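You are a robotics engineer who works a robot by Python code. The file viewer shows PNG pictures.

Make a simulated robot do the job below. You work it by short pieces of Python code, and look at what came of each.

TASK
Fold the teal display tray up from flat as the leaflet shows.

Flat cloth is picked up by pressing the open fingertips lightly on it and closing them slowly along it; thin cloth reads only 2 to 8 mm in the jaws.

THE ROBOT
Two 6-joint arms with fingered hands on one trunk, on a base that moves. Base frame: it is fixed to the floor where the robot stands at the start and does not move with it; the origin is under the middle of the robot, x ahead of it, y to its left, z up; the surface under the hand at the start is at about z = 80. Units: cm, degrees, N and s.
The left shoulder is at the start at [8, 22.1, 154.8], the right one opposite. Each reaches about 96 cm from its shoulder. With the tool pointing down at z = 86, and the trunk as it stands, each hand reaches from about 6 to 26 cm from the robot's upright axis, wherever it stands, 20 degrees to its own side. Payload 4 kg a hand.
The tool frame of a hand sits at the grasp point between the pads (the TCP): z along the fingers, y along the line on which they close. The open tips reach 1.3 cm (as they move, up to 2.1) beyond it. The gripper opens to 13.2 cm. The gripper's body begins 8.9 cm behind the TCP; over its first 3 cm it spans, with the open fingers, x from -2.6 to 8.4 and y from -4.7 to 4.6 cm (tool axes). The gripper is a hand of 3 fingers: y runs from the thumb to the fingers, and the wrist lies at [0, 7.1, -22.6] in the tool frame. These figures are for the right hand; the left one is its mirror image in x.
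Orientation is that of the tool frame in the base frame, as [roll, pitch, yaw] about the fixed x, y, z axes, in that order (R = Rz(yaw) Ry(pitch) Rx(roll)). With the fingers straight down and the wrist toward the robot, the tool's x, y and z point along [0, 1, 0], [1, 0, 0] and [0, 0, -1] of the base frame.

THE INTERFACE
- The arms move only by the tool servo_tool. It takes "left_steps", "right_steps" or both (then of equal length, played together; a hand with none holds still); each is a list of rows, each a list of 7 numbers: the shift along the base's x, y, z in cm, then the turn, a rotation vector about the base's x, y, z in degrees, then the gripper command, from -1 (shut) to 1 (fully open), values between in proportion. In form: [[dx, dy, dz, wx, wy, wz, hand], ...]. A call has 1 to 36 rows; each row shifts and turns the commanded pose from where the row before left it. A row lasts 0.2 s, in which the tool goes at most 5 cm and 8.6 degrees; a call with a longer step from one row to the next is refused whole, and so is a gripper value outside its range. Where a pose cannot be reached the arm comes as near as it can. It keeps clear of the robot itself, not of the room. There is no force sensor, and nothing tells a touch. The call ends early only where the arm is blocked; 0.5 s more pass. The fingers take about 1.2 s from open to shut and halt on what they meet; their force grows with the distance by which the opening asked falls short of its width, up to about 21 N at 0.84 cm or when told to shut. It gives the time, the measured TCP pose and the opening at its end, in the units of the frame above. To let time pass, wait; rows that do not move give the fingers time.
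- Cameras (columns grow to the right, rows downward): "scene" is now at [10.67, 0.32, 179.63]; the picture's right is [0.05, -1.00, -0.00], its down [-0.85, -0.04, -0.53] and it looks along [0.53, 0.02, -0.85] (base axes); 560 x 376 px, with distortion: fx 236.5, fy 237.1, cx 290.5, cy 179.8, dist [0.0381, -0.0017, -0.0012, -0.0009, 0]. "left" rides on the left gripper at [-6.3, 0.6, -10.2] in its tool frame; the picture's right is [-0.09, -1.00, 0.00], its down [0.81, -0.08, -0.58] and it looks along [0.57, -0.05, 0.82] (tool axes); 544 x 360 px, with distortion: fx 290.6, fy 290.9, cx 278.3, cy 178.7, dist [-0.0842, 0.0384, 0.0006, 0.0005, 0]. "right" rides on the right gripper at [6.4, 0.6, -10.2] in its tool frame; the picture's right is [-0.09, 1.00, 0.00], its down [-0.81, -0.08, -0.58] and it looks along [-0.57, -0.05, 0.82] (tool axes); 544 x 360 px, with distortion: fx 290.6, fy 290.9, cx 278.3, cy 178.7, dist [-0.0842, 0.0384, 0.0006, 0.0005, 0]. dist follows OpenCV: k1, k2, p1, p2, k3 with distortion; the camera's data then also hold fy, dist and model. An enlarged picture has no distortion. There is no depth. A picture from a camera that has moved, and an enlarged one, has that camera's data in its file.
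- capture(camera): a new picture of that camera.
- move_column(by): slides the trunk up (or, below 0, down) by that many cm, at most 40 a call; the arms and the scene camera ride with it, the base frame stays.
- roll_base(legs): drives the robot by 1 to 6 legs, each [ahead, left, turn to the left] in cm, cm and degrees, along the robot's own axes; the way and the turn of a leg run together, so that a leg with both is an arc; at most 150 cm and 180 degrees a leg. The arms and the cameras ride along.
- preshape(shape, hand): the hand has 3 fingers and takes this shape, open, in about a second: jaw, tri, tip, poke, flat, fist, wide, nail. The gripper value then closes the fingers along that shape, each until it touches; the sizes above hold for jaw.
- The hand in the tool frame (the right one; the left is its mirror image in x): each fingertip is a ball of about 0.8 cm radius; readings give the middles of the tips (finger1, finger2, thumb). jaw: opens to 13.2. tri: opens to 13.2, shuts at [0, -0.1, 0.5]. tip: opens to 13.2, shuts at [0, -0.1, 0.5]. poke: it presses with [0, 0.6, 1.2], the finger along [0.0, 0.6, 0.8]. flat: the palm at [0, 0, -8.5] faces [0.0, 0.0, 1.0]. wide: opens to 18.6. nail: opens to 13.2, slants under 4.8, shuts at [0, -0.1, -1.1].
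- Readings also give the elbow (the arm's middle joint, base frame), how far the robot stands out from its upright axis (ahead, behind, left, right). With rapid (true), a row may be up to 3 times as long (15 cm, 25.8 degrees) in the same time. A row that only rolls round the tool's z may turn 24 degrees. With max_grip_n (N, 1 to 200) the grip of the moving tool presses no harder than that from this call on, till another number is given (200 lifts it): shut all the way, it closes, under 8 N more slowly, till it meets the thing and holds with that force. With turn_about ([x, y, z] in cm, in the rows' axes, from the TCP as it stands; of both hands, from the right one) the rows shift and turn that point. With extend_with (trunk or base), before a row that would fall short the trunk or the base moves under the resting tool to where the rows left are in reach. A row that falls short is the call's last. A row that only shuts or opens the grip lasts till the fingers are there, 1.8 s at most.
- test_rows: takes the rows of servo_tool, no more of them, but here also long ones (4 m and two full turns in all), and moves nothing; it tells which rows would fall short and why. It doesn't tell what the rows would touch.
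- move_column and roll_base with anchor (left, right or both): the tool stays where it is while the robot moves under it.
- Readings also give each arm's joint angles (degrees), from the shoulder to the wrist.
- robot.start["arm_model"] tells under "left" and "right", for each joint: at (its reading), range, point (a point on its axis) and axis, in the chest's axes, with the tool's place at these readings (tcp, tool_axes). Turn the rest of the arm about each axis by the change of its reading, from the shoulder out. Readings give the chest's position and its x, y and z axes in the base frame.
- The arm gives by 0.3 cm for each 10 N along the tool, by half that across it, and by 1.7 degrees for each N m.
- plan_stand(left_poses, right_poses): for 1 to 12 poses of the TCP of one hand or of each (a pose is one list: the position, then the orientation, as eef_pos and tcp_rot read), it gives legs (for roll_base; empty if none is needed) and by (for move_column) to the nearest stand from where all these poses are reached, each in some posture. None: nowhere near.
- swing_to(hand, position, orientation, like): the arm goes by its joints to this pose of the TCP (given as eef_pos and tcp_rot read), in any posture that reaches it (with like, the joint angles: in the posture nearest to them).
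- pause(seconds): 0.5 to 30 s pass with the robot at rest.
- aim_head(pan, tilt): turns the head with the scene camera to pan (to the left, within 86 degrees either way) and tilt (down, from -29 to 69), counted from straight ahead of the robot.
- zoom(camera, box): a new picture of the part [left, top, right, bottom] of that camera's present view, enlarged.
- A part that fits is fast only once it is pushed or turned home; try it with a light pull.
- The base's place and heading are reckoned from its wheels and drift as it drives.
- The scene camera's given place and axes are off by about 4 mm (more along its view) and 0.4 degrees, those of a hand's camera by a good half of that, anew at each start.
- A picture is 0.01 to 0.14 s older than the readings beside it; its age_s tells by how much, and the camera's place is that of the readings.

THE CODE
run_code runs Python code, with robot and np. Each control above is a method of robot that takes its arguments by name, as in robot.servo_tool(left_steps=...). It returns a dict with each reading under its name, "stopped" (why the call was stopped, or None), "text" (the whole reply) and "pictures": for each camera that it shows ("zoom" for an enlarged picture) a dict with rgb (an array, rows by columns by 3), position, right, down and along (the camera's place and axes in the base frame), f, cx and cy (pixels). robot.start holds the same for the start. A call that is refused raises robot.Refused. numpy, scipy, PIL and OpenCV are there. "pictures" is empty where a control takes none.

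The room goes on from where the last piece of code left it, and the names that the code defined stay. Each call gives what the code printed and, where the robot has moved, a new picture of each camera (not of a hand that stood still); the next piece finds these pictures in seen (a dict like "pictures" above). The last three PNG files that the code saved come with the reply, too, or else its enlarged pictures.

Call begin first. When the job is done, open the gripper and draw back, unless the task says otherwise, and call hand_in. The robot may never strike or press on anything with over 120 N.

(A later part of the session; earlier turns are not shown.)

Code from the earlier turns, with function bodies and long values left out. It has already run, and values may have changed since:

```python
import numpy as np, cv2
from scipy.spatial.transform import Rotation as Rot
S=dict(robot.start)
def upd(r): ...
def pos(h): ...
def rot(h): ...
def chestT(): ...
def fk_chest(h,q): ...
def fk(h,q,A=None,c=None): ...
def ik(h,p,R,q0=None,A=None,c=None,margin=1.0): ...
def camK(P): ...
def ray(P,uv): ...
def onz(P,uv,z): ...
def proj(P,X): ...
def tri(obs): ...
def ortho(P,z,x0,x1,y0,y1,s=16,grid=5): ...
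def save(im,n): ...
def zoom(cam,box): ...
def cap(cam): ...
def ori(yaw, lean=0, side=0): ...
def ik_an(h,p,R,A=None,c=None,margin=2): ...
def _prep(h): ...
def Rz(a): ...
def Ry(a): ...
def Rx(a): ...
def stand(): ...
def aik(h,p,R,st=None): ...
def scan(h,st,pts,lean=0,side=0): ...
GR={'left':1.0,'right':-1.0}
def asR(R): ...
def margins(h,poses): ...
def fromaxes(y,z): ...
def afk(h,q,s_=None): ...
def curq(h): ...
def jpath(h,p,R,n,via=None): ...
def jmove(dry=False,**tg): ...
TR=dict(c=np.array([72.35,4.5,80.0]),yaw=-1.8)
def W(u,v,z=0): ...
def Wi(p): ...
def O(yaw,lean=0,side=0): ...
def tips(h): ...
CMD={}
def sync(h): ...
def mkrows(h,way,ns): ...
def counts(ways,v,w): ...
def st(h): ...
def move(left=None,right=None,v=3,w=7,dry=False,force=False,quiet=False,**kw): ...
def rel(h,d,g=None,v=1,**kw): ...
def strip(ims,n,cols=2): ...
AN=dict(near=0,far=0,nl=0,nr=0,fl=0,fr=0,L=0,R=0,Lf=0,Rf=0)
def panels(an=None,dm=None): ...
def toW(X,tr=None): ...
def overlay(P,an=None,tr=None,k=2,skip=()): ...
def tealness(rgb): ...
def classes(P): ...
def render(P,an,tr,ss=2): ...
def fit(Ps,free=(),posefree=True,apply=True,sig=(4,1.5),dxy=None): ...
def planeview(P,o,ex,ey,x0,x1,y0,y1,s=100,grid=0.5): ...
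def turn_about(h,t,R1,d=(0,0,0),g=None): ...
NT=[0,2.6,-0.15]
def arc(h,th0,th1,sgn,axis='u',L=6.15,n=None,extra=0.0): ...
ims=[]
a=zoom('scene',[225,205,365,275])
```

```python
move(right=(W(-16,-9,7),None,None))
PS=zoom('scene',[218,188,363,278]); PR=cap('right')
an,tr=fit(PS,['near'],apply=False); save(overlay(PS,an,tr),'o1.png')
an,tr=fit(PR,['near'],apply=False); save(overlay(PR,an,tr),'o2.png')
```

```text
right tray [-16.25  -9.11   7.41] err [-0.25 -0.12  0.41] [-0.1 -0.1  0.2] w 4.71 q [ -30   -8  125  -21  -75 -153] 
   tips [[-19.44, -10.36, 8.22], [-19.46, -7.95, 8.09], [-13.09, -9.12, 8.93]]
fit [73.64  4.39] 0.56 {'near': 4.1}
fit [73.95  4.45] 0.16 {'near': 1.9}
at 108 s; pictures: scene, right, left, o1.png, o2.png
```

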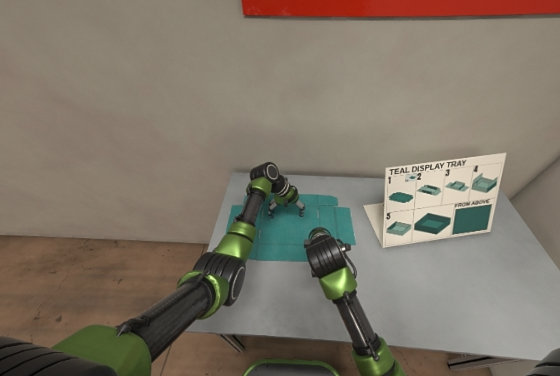

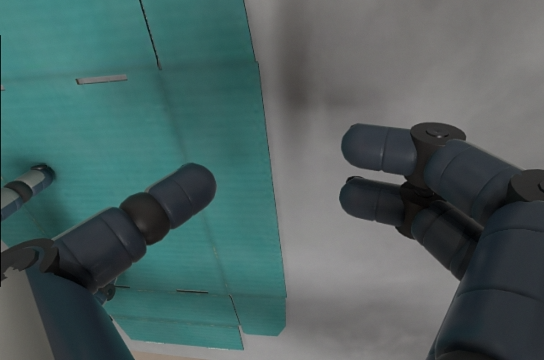

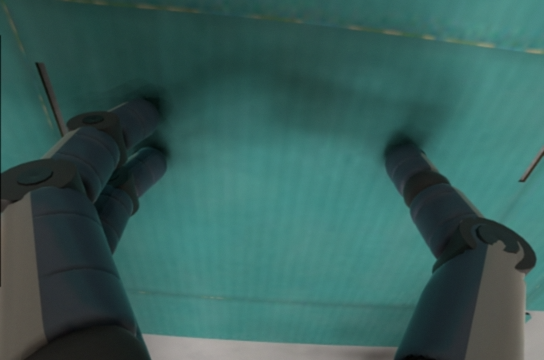

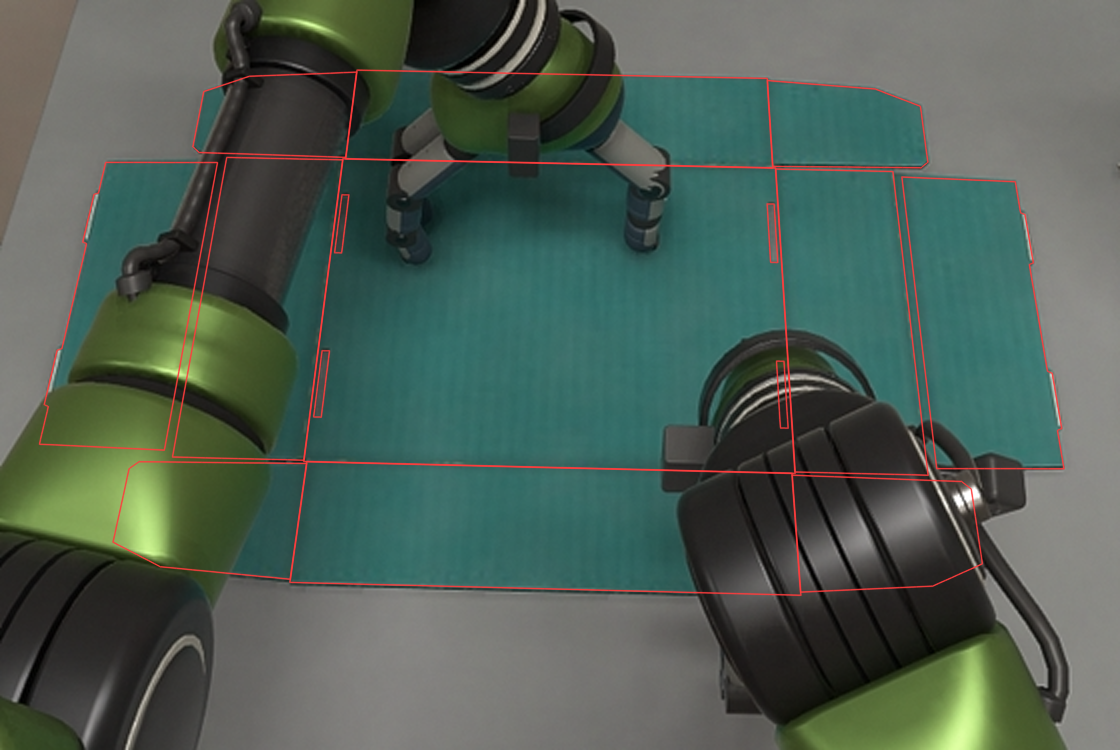

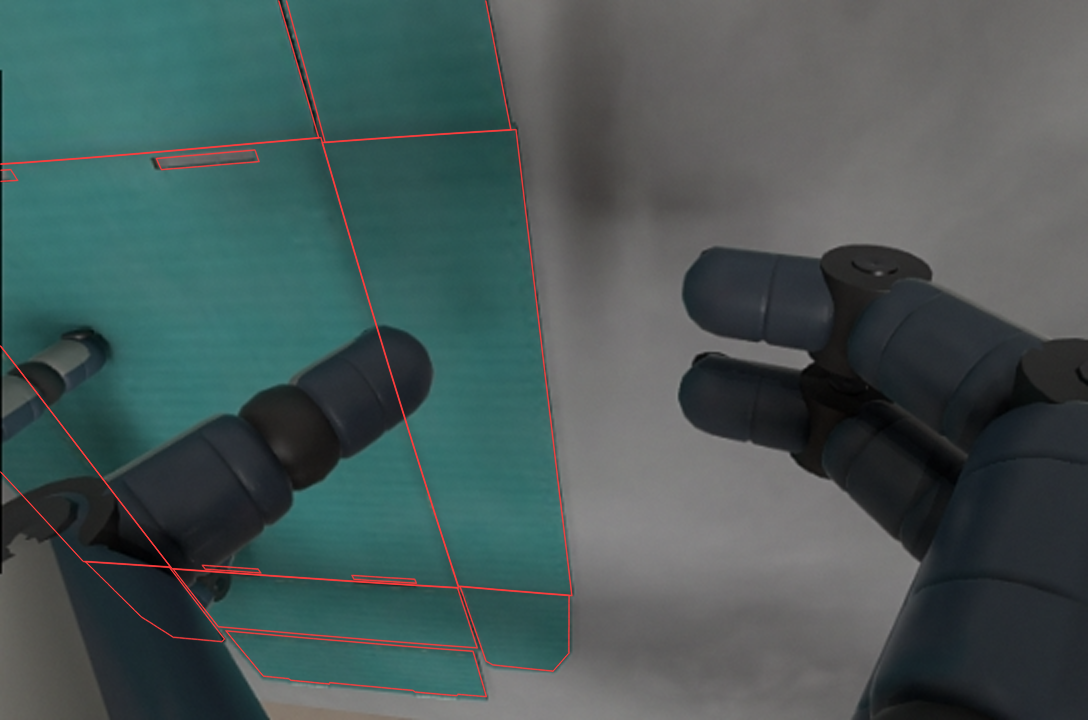

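```python
TR.update(c=np.array([74.0,4.45,80.0]),yaw=0.45); AN['near']=3
move(left=(CMD['left'][0]+[0,0,-0.3],None,None),v=0.2)
move(right=[(W(-13.3,0,3),O(180,-6),None),(W(-13.3,0,0.2),None,None)],v=2)
move(right=(W(-13.3,0,-0.4),None,None),v=0.2)
ims=[]
for d in [0.7,0.3,0.3]:
    rel('right',[d,0,0],v=0.2); print('   ',S['right_fingertips']); ims.append(zoom('right',[300,105,435,215]))
strip(ims,'s.png')
NT=np.array([0,2.6,-0.25])
def scoop(h,t,sg,th,leans,yaw,axis='u',L=6.15,extra=None):
    p,R=CMD[h]; c0=p+R.apply(t); way=[]; t0=np.radians(th[0])
    if extra is None: extra=np.zeros(len(th))
    for a,l,e in list(zip(np.radians(th),leans,extra))[1:]:
        d=sg*(L*(np.cos(t0)-np.cos(a))+e); dz=L*(np.sin(a)-np.sin(t0)); R1=O(yaw,l)
        way.append((c0+Rz(np.radians(TR['yaw']))@np.array([d,0,dz] if axis=='u' else [0,d,dz])-R1.apply(t),R1,None))
    return way
way=scoop('right',NT,1,np.linspace(0,36,13),np.linspace(-6,-36,13),180)
move(right=way,dry=True); print(afk('right',aik('right',*way[-1][:2])[0][0])[2:])
```

```text
left tray [3.84 1.25 1.49] err [ 0.34 -0.31  0.99] [-0.4 -0.4  0.1] w 9.57 q [-12  32  62  38 -86 102] 
   tips [[5.02, 6.95, 1.06], [2.76, 6.99, 0.97], [3.85, -4.57, 1.04]]
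right tray [-13.25  -0.04   0.57] err [ 0.05 -0.04  0.37] [-0.2 -0.1  0.2] w 4.71 q [ -39    1  103  -29  -68 -140] 
   tips [[-16.44, -1.28, 1.38], [-16.46, 1.13, 1.25], [-10.09, -0.04, 2.09]]
right tray [-13.31  -0.09  -0.04] err [-0.01 -0.09  0.36] [-0.2 -0.1  0.2] w 4.71 q [ -39    1  102  -29  -67 -139] 
   tips [[-16.5, -1.33, 0.77], [-16.52, 1.08, 0.64], [-10.16, -0.09, 1.48]]
right tray [-1.271e+01  3.000e-02 -1.000e-02] err [-0.11  0.03  0.39] [-0.1  0.1  0.1] w 4.76 q [ -38    2  101  -29  -67 -140] 
   tips [[-15.99, -1.22, 0.74], [-16.0, 1.26, 0.77], [-9.55, 0.02, 1.5]]
    [[1.24, 3.19, -1.08], [-1.24, 3.19, -1.12], [0.02, -3.3, -1.18]]
right tray [-12.44   0.03   0.02] err [-0.14  0.03  0.42] [-0.   0.2  0.2] w 4.73 q [ -38    2  101  -28  -67 -140] 
   tips [[-15.65, -1.16, 0.82], [-15.68, 1.25, 0.8], [-9.28, 0.02, 1.53]]
    [[1.17, 3.12, -1.12], [-1.24, 3.14, -1.1], [0.02, -3.3, -1.18]]
right tray [-12.21   0.14   0.12] err [-0.21  0.13  0.52] [-0.   0.2  0.2] w 4.73 q [ -38    3  100  -28  -67 -140] 
   tips [[-15.37, -1.05, 0.83], [-15.56, 1.36, 0.94], [-9.05, 0.13, 1.63]]
    [[1.17, 3.08, -1.03], [-1.24, 3.25, -1.15], [0.02, -3.3, -1.18]]
right rows 12 margin 33.5 jump 3.8 [ -46.   -7.  105.  -64.  -51. -114.]
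(array([43.83836926,  4.21126848, 98.60682267]), array([ 20.03809709, -20.60717651,  97.31382899]))
at 115 s; pictures: scene, right, left, s.png
```

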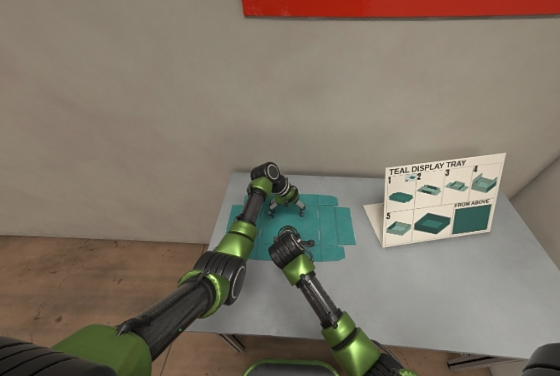

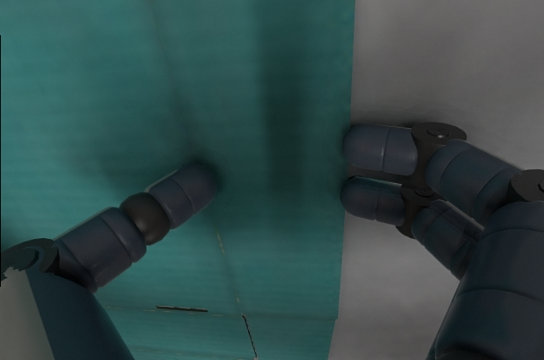

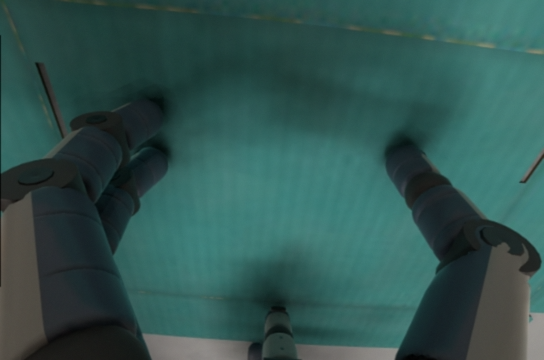

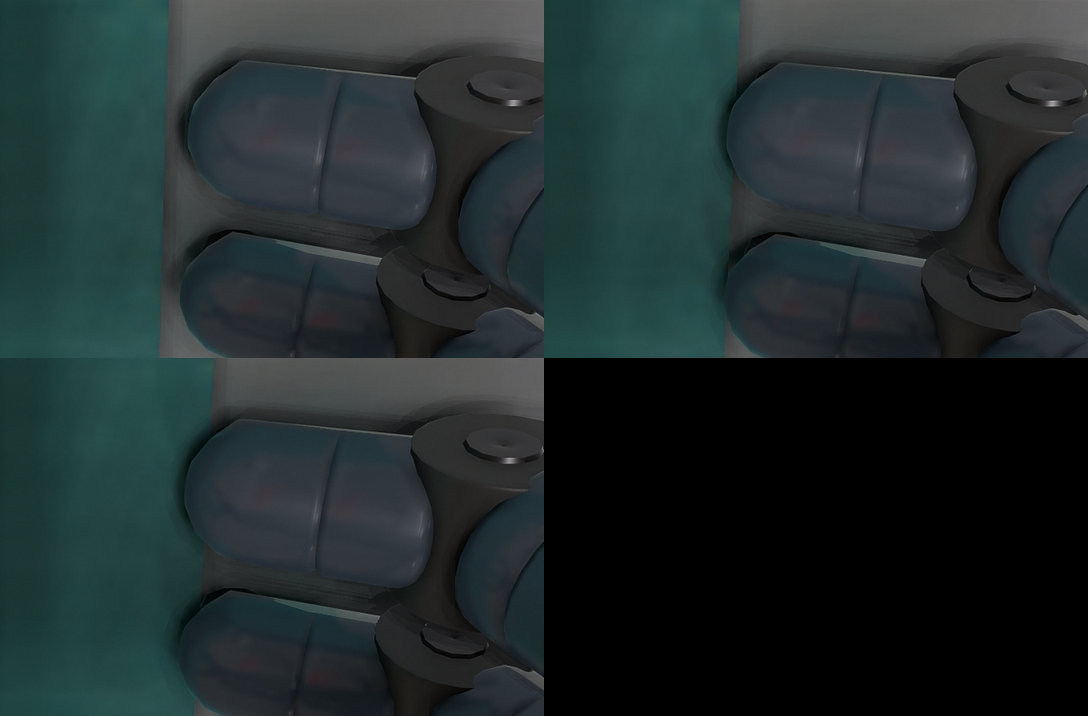

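```python
print(S['left_elbow'])
def test(**ways):
    ways={h:(x if isinstance(x,list) else [x]) for h,x in ways.items()}
    ns=counts(ways,3,7); t=robot.test_rows(**{h+'_steps':mkrows(h,ways[h],ns)[0][:36] for h in ways})['text']; print(t.split('\n')[0]); return t
rel('right',[0.65,0,0],v=0.2); print(S['right_fingertips']); st('left')
way=scoop('right',NT,1,np.linspace(0,33,12),np.linspace(-6,-33,12),180,extra=np.linspace(0,0.2,12))
t=test(right=way)
if 'every row' in t:
    move(right=way); print(S['right_fingertips']); st('left')
    strip([zoom('right',[280,95,445,225]),zoom('scene',[225,205,365,285])],'s.png')
```

```text
[43.69, 19.42, 105.2]
right tray [-11.77   0.07   0.1 ] err [-0.42  0.07  0.5 ] [-0.2  0.5  0. ] w 4.8 q [ -37    4  100  -28  -67 -141] 
   tips [[-15.4, -1.13, 0.75], [-15.39, 1.28, 0.81], [-8.6, 0.06, 1.59]]
[[1.2, 3.55, -0.99], [-1.21, 3.53, -1.06], [0.02, -3.3, -1.18]]
left tray [3.85 1.27 1.53] err [ 0.35 -0.29  1.03] [-0.2 -0.4  0. ] w 9.81 q [-12  32  62  38 -86 102] 
   tips [[5.06, 6.93, 0.99], [2.59, 6.97, 0.94], [3.85, -4.54, 1.06]]
every row is in reach
right tray [-10.56   0.13   4.44] err [-0.11  0.13  0.31] [0.2 0.2 0.1] w 4.72 q [ -45   -6  106  -59  -52 -118] 
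   tips [[-13.74, -1.0, 3.66], [-13.75, 1.3, 3.67], [-8.42, 0.11, 7.22]]
[[1.13, 3.1, -1.07], [-1.17, 3.1, -1.08], [0.02, -3.3, -1.18]]
left tray [4.07 1.35 1.34] err [ 0.57 -0.21  0.84] [-0.4 -0.7  0.1] w 9.71 q [-12  32  62  38 -85 102] 
   tips [[5.18, 7.09, 0.89], [2.86, 7.19, 0.84], [4.09, -4.6, 0.85]]
at 119 s; pictures: scene, right, s.png
```

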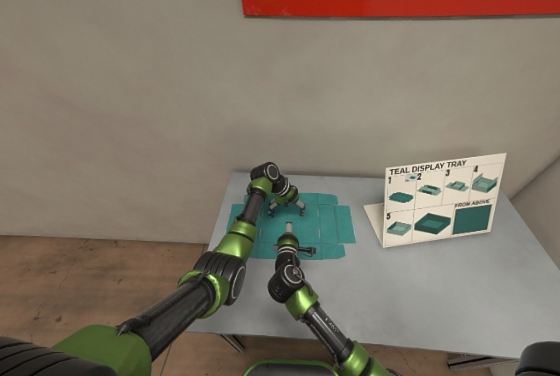

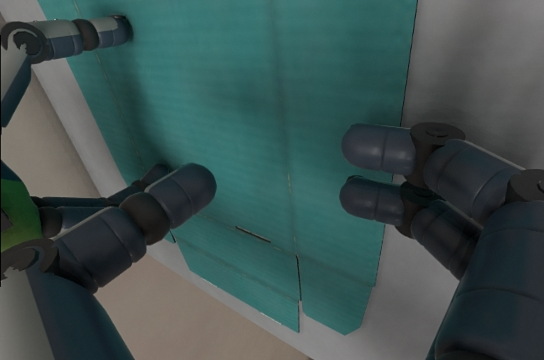

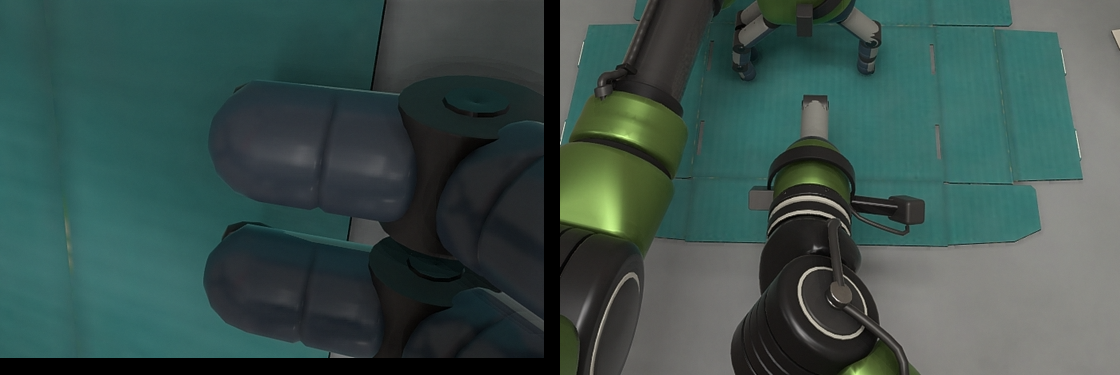

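```python
move(right=(W(-18,-12,7),O(180,-15),None))
PS=zoom('scene',[208,178,363,282]); PR=cap('right')
an,tr=fit(PS,['near'],apply=False); save(overlay(PS,an,tr),'o1.png')
an,tr=fit(PR,['near'],apply=False); save(overlay(PR,an,tr),'o2.png')
```

```text
right tray [-18.19 -11.84   7.47] err [-0.19  0.16  0.47] [ 0.1 -0.3  0. ] w 4.67 q [ -30  -18  130  -26  -63 -150] 
   tips [[-21.47, -12.97, 7.68], [-21.47, -10.67, 7.7], [-15.32, -11.86, 9.48]]
fit [74.38  4.33] 0.91 {'near': 2.1}
fit [74.94  4.41] 0.47 {'near': 0.6}
at 120 s; pictures: scene, right, o1.png, o2.png
```

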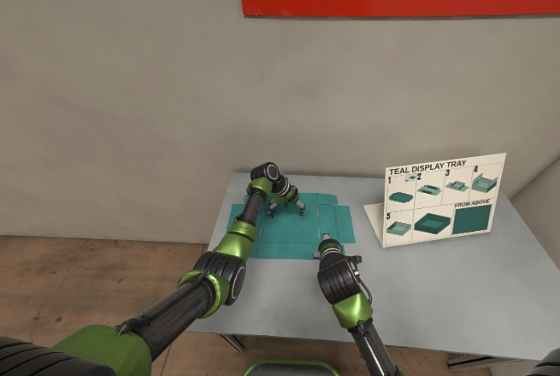

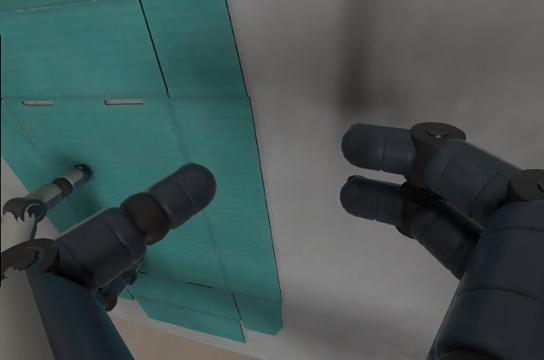

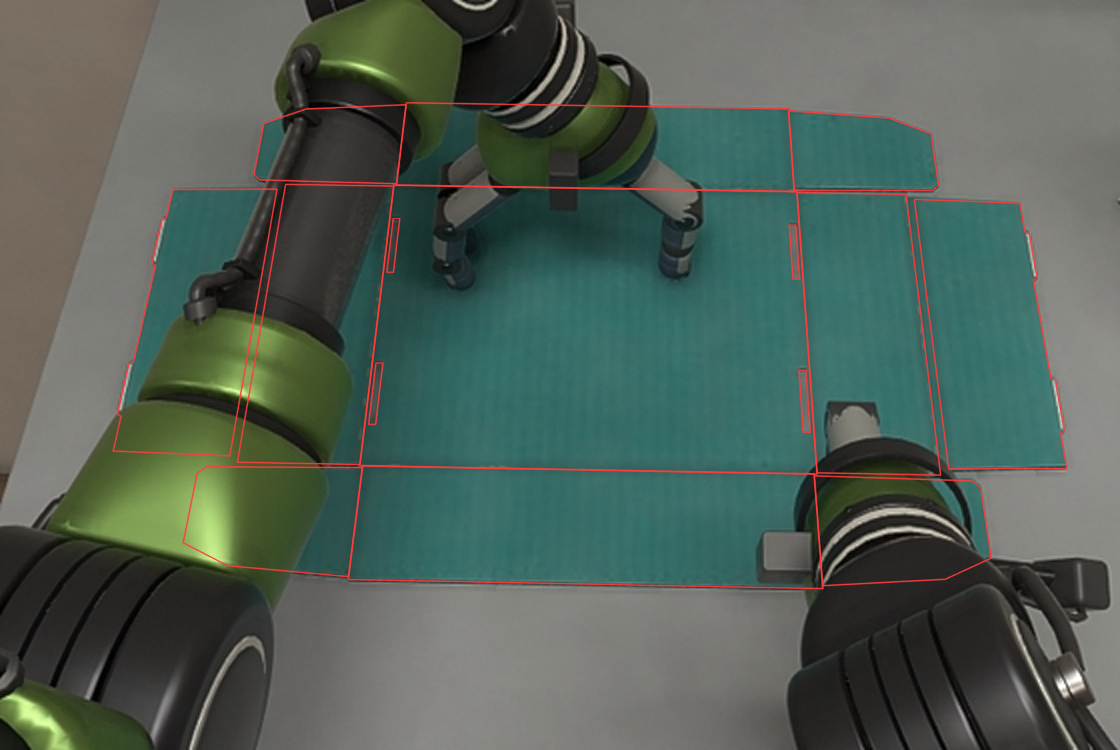

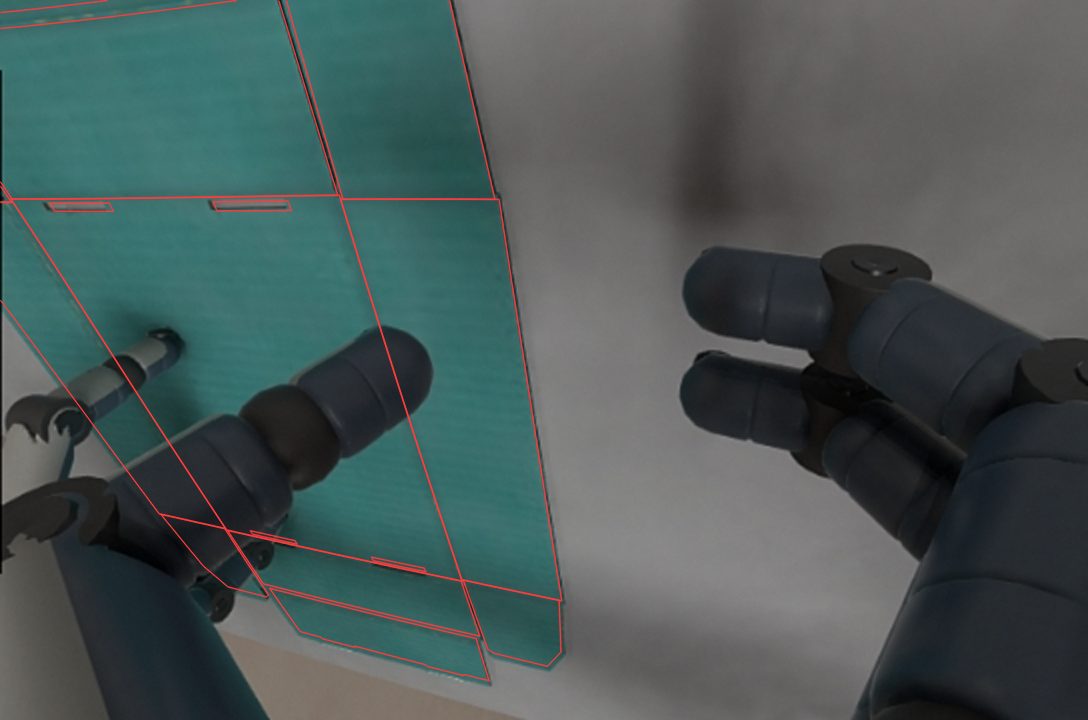

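```python
TR.update(c=np.array([74.9,4.4,80.0]),yaw=0.7); AN['near']=1
Z=zoom('scene',[170,165,300,345]); save(ortho(Z,80,34,102,10,40,s=10),'o1.png')
move(left=(CMD['left'][0]+[0,0,0.6],None,None),v=0.3)
move(left=(CMD['left'][0]+[-1,3,0],None,None),v=0.6)
PS=zoom('scene',[208,178,363,282]); an,tr=fit(PS,apply=False); save(overlay(PS,an,tr),'o2.png')
```

```text
left tray [2.76 1.65 1.46] err [0.15 0.04 0.36] [-0.2 -0.3  0.1] w 9.73 q [-12  32  64  38 -86 102] 
   tips [[3.89, 7.38, 1.03], [1.54, 7.37, 1.02], [2.79, -4.36, 1.05]]
left tray [1.85 4.47 1.5 ] err [ 0.21 -0.15  0.4 ] [-0.2 -0.2  0. ] w 9.79 q [ -9  29  68  39 -89 101] 
   tips [[3.0, 10.2, 1.06], [0.65, 10.2, 1.07], [1.83, -1.54, 1.12]]
fit [74.1   4.64] 0.71 {}
at 123 s; pictures: scene, left, o1.png, o2.png
```

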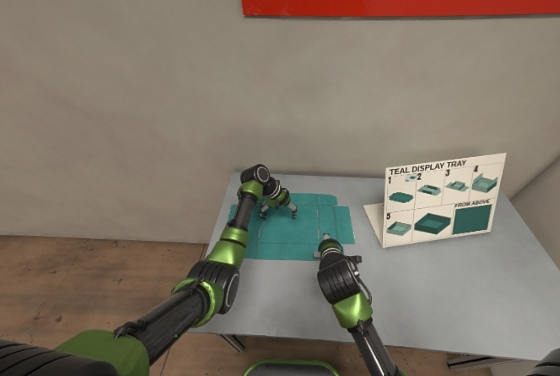

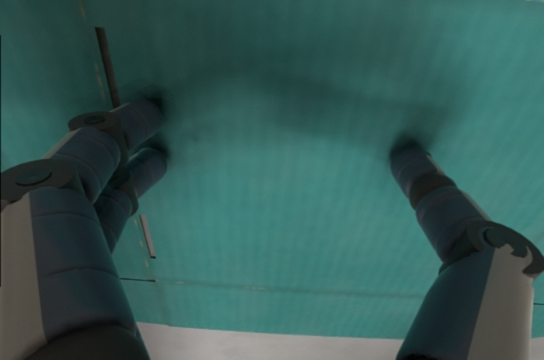

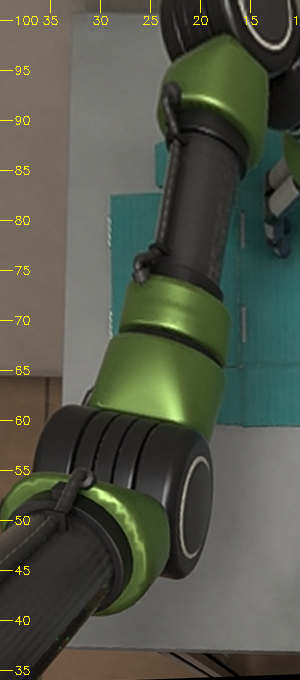

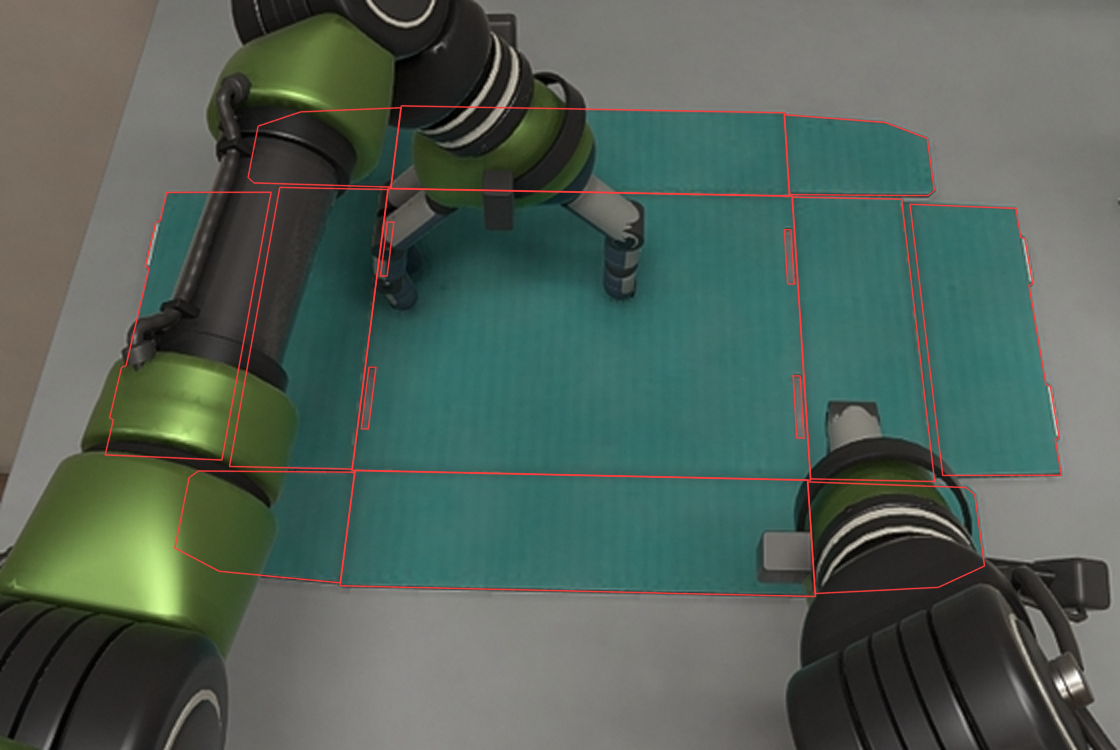

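```python
rel('left',[0,0,3],quiet=True)
move(left=((68,16,98),ori(90),1),right=((60,-14,95),ori(170),None))
ims=[]
for sh in ['flat','poke','fist','wide']:
    upd(robot.preshape(shape=sh,hand='left')); print(sh,S['left_width'],S['left_fingertips'])
    u=proj(seen['scene'],pos('left'))[0]
    ims.append(zoom('scene',[u[0]-55,u[1]-50,u[0]+55,u[1]+25])); ims.append(cap('left'))
strip(ims[:4],'s1.png');strip(ims[4:],'s2.png')
```

```text
left rows 6 margin -3.0 jump 6.6 [  -1.   23.  106.   47. -118.  118.]
Traceback (most recent call last):
  File "code45", line 3, in <module>
    move(left=((68,16,98),ori(90),1),right=((60,-14,95),ori(170),None))
    ~~~~^^^^^^^^^^^^^^^^^^^^^^^^^^^^^^^^^^^^^^^^^^^^^^^^^^^^^^^^^^^^^^^
  File "code25", line 34, in move
    if not ok and not force: raise RuntimeError('path not reachable')
                             ^^^^^^^^^^^^^^^^^^^^^^^^^^^^^^^^^^^^^^^^
RuntimeError: path not reachable
at 124 s; pictures: scene, left
```

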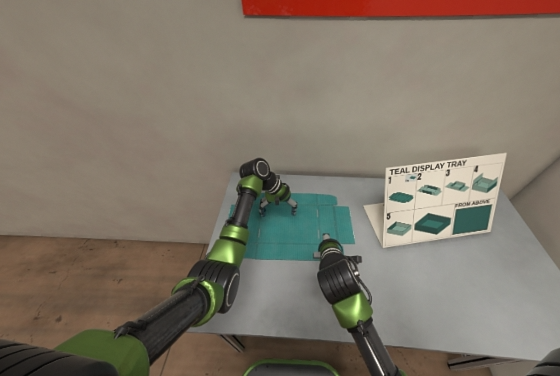

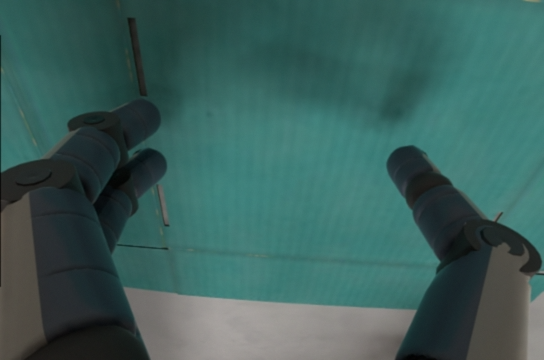

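```python
Rv=Rot.from_euler('y',-25,degrees=True)*ori(90)
move(left=((76,12,95),Rv,1),right=((60,-14,95),ori(170),None))
ims=[]
for sh in ['flat','poke','fist','wide']:
    upd(robot.preshape(shape=sh,hand='left')); print(sh,S['left_width'],S['left_fingertips'])
    u=proj(seen['scene'],pos('left'))[0]
    ims.append(zoom('scene',[u[0]-55,u[1]-40,u[0]+55,u[1]+35])); ims.append(cap('left'))
strip(ims[:4],'s1.png');strip(ims[4:],'s2.png')
```

```text
left tray [ 1.66  7.53 15.23] err [ 0.47 -0.05  0.23] [ 0.1  0.1 -0.3] w 13.15 q [ -6  18 105  37 -93  99] 
   tips [[3.14, 14.91, 15.35], [0.92, 14.95, 14.28], [1.69, 0.11, 14.87]]
right tray [-14.95 -18.22  15.26] err [0.17 0.   0.26] [-0.2  0.  -0.1] w 4.67 q [ -13    2  131  -15  -94 -163] 
   tips [[-18.21, -18.74, 16.33], [-17.78, -16.48, 16.34], [-11.72, -18.85, 16.44]]
flat 0.02 [[-1.17, 2.42, 1.54], [1.26, 2.41, 1.58], [-0.01, 2.12, 0.17]]
poke 0.02 [[-1.15, 1.36, -1.94], [1.32, 1.16, -2.12], [-0.07, 2.53, -1.16]]
fist 0.02 [[-1.21, -3.46, -7.58], [1.19, -3.5, -7.46], [0.02, 0.0, 0.75]]
wide 5.82 [[-1.22, -5.42, -5.44], [1.14, -5.41, -5.36], [0.0, -6.03, 1.08]]
at 130 s; pictures: scene, right, left, s1.png, s2.png
```

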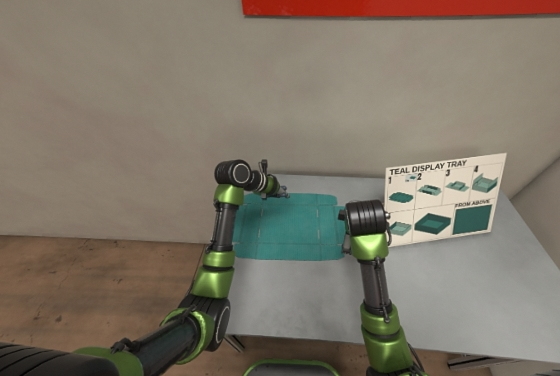

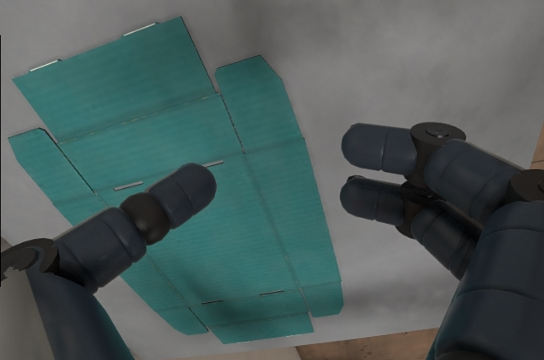

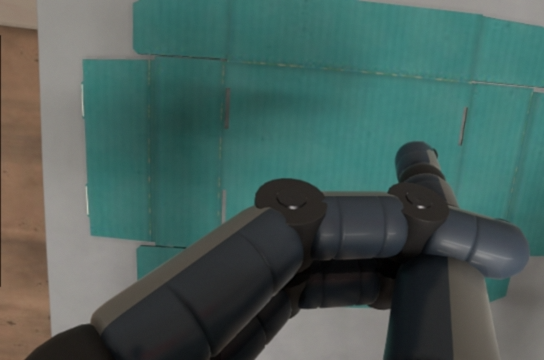

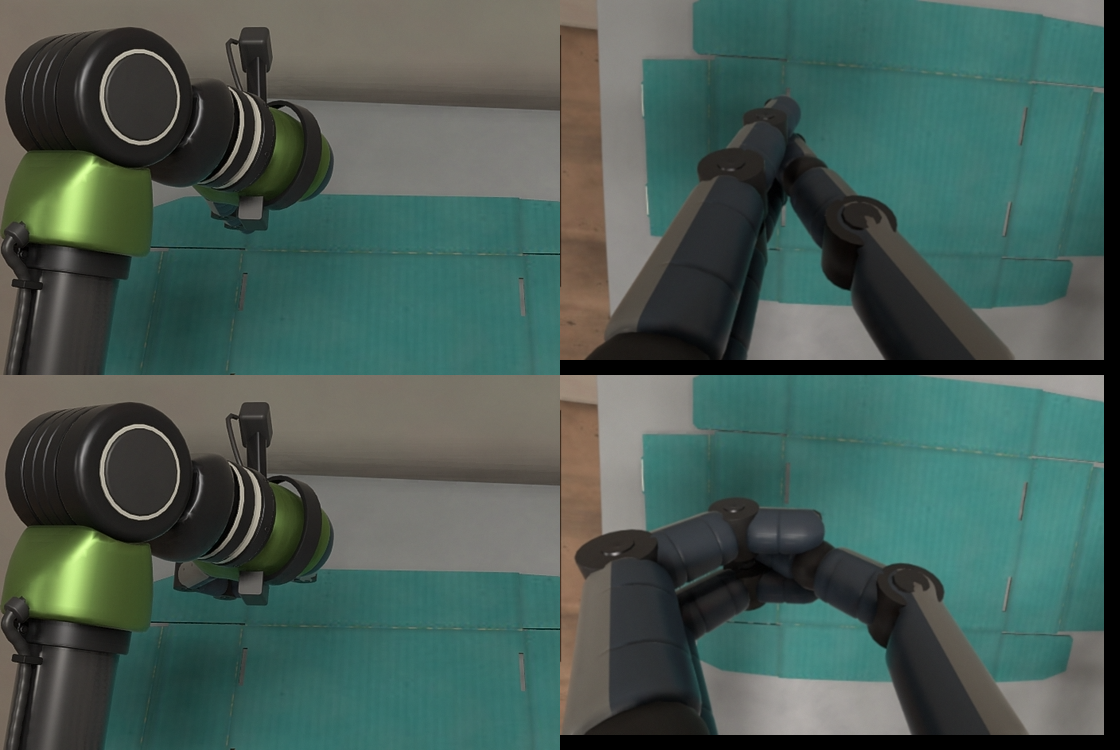

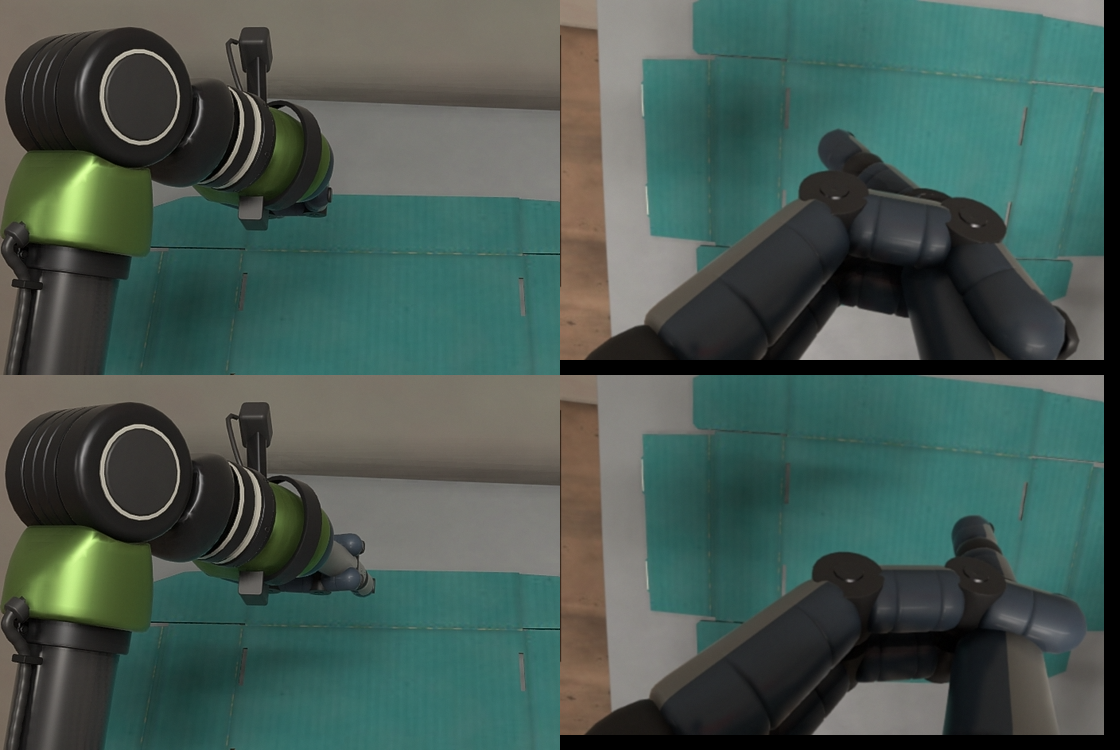

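```python
r=upd(robot.pause(seconds=2)); print(S['left_width'],S['left_fingertips'])
r=upd(robot.pause(seconds=1)); print(r['text'])
```

```text
5.82 [[-1.18, -5.93, -5.5], [1.18, -6.06, -5.41], [-0.03, -6.61, 0.78]]
time_s: 135.5
left_eef_pos: [76.45, 11.92, 95.26]
left_tcp_rot: [179.9, 24.9, 179.7]
left_width: 5.82
left_shape: wide
left_fingertips: [[-1.18, -5.93, -5.5], [1.18, -6.06, -5.41], [-0.03, -6.61, 0.78]]
left_joint angles: [-6.5, 17.8, 0.0, 105.2, 37.2, -92.9, 99.1]
left_elbow: [36.3, 22.44, 100.26]
right_eef_pos: [60.17, -14.03, 95.22]
right_tcp_rot: [-180.0, -0.2, -100.1]
right_width: 4.67
right_shape: nail
right_fingertips: [[1.13, 3.1, -1.07], [-1.17, 3.1, -1.08], [0.02, -3.3, -1.18]]
right_joint angles: [-13.0, 1.5, 0.0, 130.8, -14.9, -94.3, -163.0]
right_elbow: [25.98, -18.95, 97.61]
trunk travel left (down, up): [-60.1, 23.9]
robot x, y, heading: [13.42, 1.83, 0.1]
stands out: [66.2, 29.0, 30.0, 30.7]
chest position: [13.41, 2.05, 134.89]
chest axes: [[1.0, 0.0012, -0.0023], [-0.0012, 1.0, 0.0], [0.0023, 0.0, 1.0]]
head pan, tilt: [2.0, 48.1]
at 136 s; pictures: scene
```

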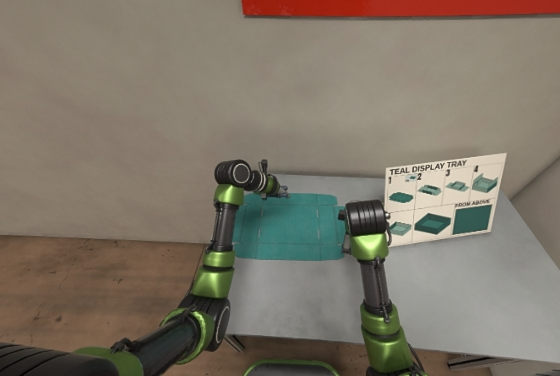

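```python
r=upd(robot.servo_tool(left_steps=[[0,0,0,0,0,0,1]]*6)); print(S['left_width'],S['left_fingertips'])
if S['left_fingertips'][0][1]<5:
    upd(robot.preshape(shape='jaw',hand='left')); upd(robot.pause(seconds=1.5)); print(S['left_width'],S['left_fingertips'])
save(cap('left')['rgb'],'l.png')
```

```text
5.82 [[-1.18, -5.93, -5.5], [1.18, -6.06, -5.41], [-0.03, -6.61, 0.78]]
5.82 [[-1.21, -5.94, -5.31], [1.17, -6.01, -5.25], [0.0, -5.81, 1.02]]
at 141 s; pictures: scene, l.png
```

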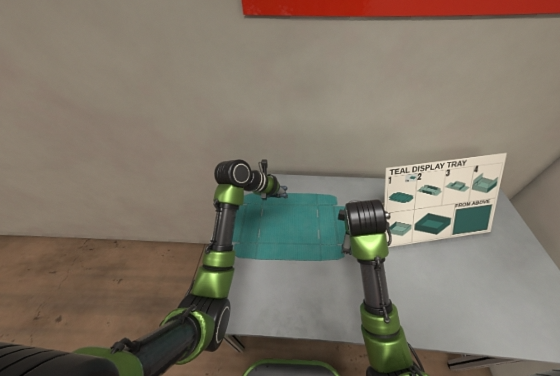

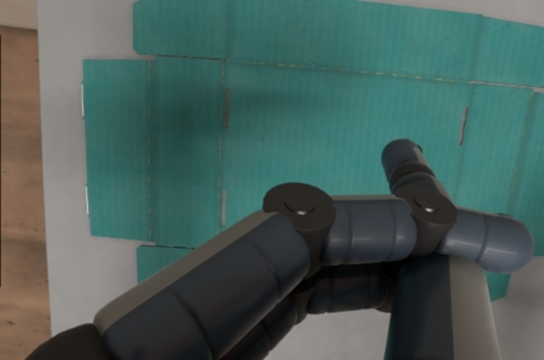

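```python
upd(robot.preshape(shape='flat',hand='left')); print(S['left_width'],S['left_fingertips'])
upd(robot.pause(seconds=1.5)); print(S['left_width'],S['left_fingertips'])
save(cap('left')['rgb'],'l.png')
```

```text
12.63 [[-1.23, 0.26, 1.22], [1.21, 0.15, 1.21], [0.0, 1.75, 0.53]]
12.63 [[-1.2, 0.37, 1.37], [1.28, 0.37, 1.11], [-0.02, 1.89, 0.34]]
at 146 s; pictures: scene, left, l.png
```

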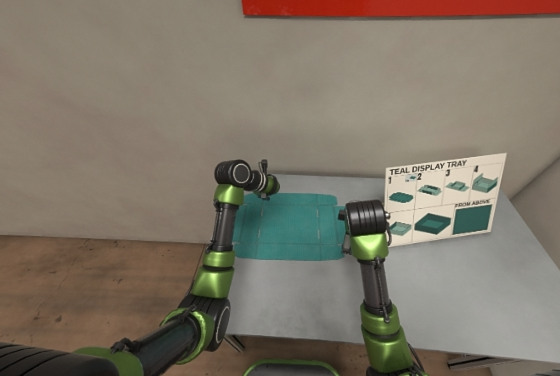

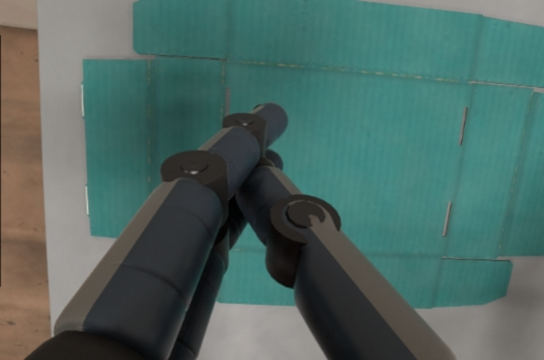

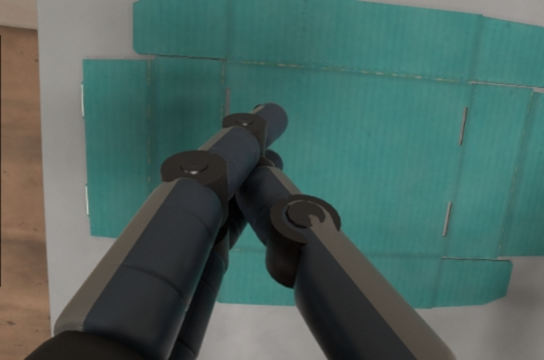

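```python
upd(robot.preshape(shape='jaw',hand='left')); print(S['left_width'],S['left_fingertips'])
upd(robot.pause(seconds=1.0)); print(S['left_width'],S['left_fingertips'])
save(cap('left')['rgb'],'l.png')
```

```text
13.1 [[-1.18, 6.94, 0.64], [1.25, 6.75, 0.83], [-0.03, -7.2, 0.53]]
13.15 [[-1.18, 7.39, 0.47], [1.17, 7.45, 0.47], [-0.03, -7.48, 0.43]]
at 148 s; pictures: scene, left, l.png
```

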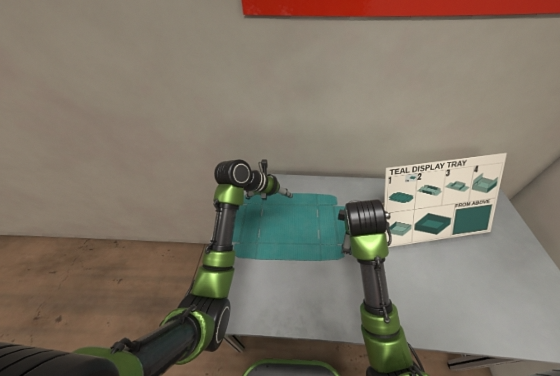

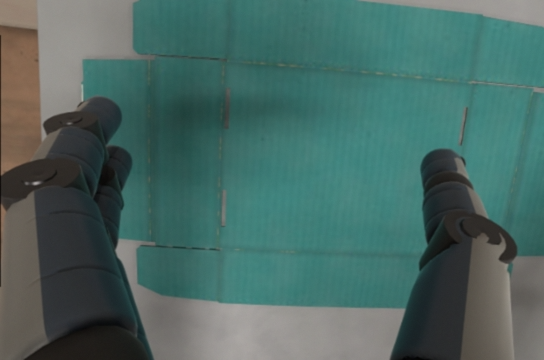

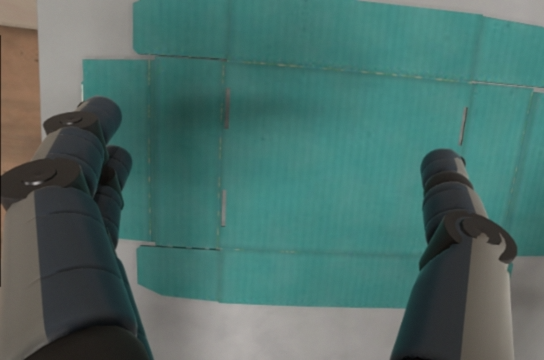

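```python
GR['left']=1
move(left=((58,42,96),ori(140),1))
upd(robot.preshape(shape='jaw',hand='right')); GR['right']=1
sync('right')
Rr=Rot.from_euler('y',-15,degrees=True)*ori(-90)
jmove(right=((72,-2,96),Rr,1),dry=True)
for y in (150,160,170):
  for l in(-45,-35):
    print(y,l,aik('left',np.array([52,36,81.]),ori(y,l))[0], aik('left',np.array([76,36,81.]),ori(y,20))[0])
print(aik('right',np.array([64,21,81.]),ori(-90)),aik('right',np.array([74,0,81.]),ori(-90)))
```

```text
left tray [-16.23  37.81  15.94] err [ 0.21  0.01 -0.06] [-0.1  0.2 -0.1] w 13.15 q [  35   10  121   42 -113  128] 
   tips [[-21.05, 43.53, 15.48], [-22.64, 41.79, 15.49], [-10.55, 32.95, 15.5]]
right 46 range [ 60. -13.  95.] [ 79.   2. 104.]
right rows 46 margin 14.6 jump 6.0 [-13.  20. 105.  36. -99. 112.]
150 -45 (array([ 59.43693517, -18.0589602 , 104.0154101 ,  85.05300169,
       -89.18183206,  86.01913124]), 25.818167936966802) (array([ 11.23749623,  31.57602696,  64.07849827,  13.23651104,
       -80.61087339, 138.23664418]), 33.76335581986274)
150 -35 (array([ 54.53091326, -18.58212614, 110.24509357,  74.8049507 ,
       -85.2416731 ,  93.01160765]), 29.758326897533507) (array([ 11.23749623,  31.57602696,  64.07849827,  13.23651104,
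       -80.61087339, 138.23664418]), 33.76335581986274)
160 -45 (array([ 58.53907609, -23.48921873, 107.87824784,  86.05209597,
       -78.23373481,  85.3000033 ]), 36.76626518791815) (array([ 11.38720822,  31.79061243,  63.7209104 ,  10.50400059,
       -78.44945473, 147.9635695 ]), 24.036430499191965)
160 -35 (array([ 53.04989033, -23.50430744, 113.74258493,  74.30030596,
       -73.79751804,  94.72648685]), 33.257415068564285) (array([ 11.38720822,  31.79061243,  63.7209104 ,  10.50400059,
       -78.44945473, 147.9635695 ]), 24.036430499191965)
170 -45 (array([ 55.39009448, -28.68108657, 111.04618597,  88.02066374,
       -65.0847396 ,  83.89455181]), 35.953814025181785) (array([ 11.5533785 ,  31.95318982,  63.44952135,   7.44436654,
       -76.81107177, 157.84617783]), 14.153822174594495)
170 -35 (array([ 49.52269718, -28.14027055, 116.62616683,  73.57254226,
       -60.31423746,  96.96577567]), 30.37383316606342) (array([ 11.5533785 ,  31.95318982,  63.44952135,   7.44436654,
       -76.81107177, 157.84617783]), 14.153822174594495)
[(array([-38.03488244,  27.10114344,  69.61104889,  32.07209961,
       -72.26213257, 124.88700731]), 42.73786742715858), (array([ -38.03488244,   27.10114344,   69.61104889, -147.92790039,
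         72.26213257,  -55.11299269]), 16.07209960522502)] [(array([-13.52571145,  26.78977071,  70.10684432,  38.74752815,
       -86.65928625, 104.87087454]), 28.3407137515416), (array([ -13.52571145,   26.78977071,   70.10684432, -141.25247185,
         86.65928625,  -75.12912546]), 22.747528148043017)]
at 152 s; pictures: scene, right, left
```

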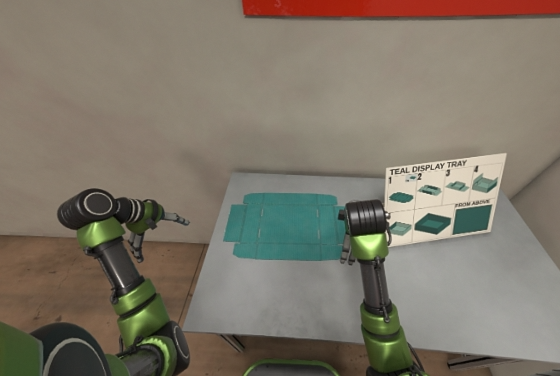

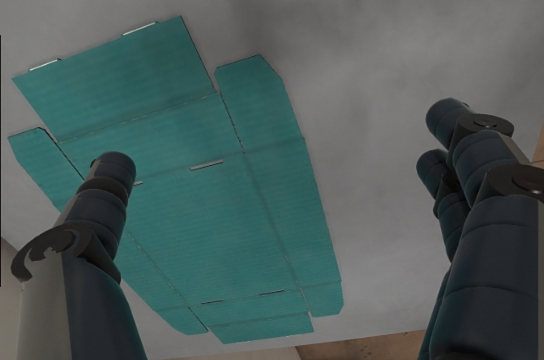

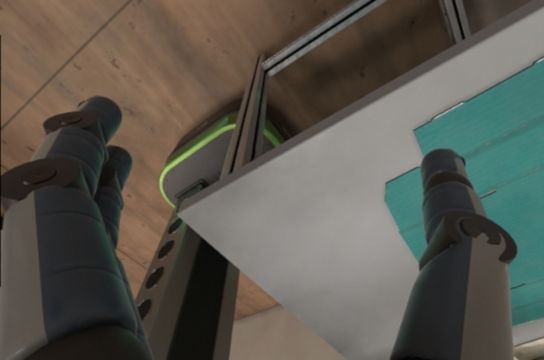

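```python
jmove(right=((72,-2,96),Rr,1))
upd(robot.preshape(shape='wide',hand='right')); upd(robot.pause(seconds=0.6)); print(S['right_width'],S['right_fingertips'])
PS=zoom('scene',[208,178,363,282]); fit(PS,apply=False); fit(cap('right'),apply=False)
move(right=(W(0,-5,5),O(-90),1))
a=zoom('scene',[255,185,355,255]);save(a['rgb'],'l.png')
```

```text
right 46 range [ 60. -13.  95.] [ 79.   2. 104.]
right tray [-3.11 -6.43 16.06] err [-0.13 -0.07  0.06] [-0.1  0.4 -0. ] w 13.09 q [-14  20 106  36 -99 113] 
   tips [[-1.95, -13.92, 15.91], [-4.31, -13.86, 15.27], [-2.89, 1.01, 15.62]]
18.39 [[1.19, 9.99, -1.13], [-1.2, 9.99, -1.06], [0.02, -10.32, -1.46]]
fit [74.08  4.68] 0.78 {}
fit [74.56  4.73] 0.36 {}
right tray [-0.17 -4.92  5.01] err [-0.17  0.08  0.01] [ 0.1  0.4 -0.1] w 18.39 q [-13  28  76  39 -93 108] 
   tips [[1.01, -14.91, 6.11], [-1.38, -14.91, 6.06], [-0.1, 5.36, 6.51]]
at 166 s; pictures: scene, right, l.png
```

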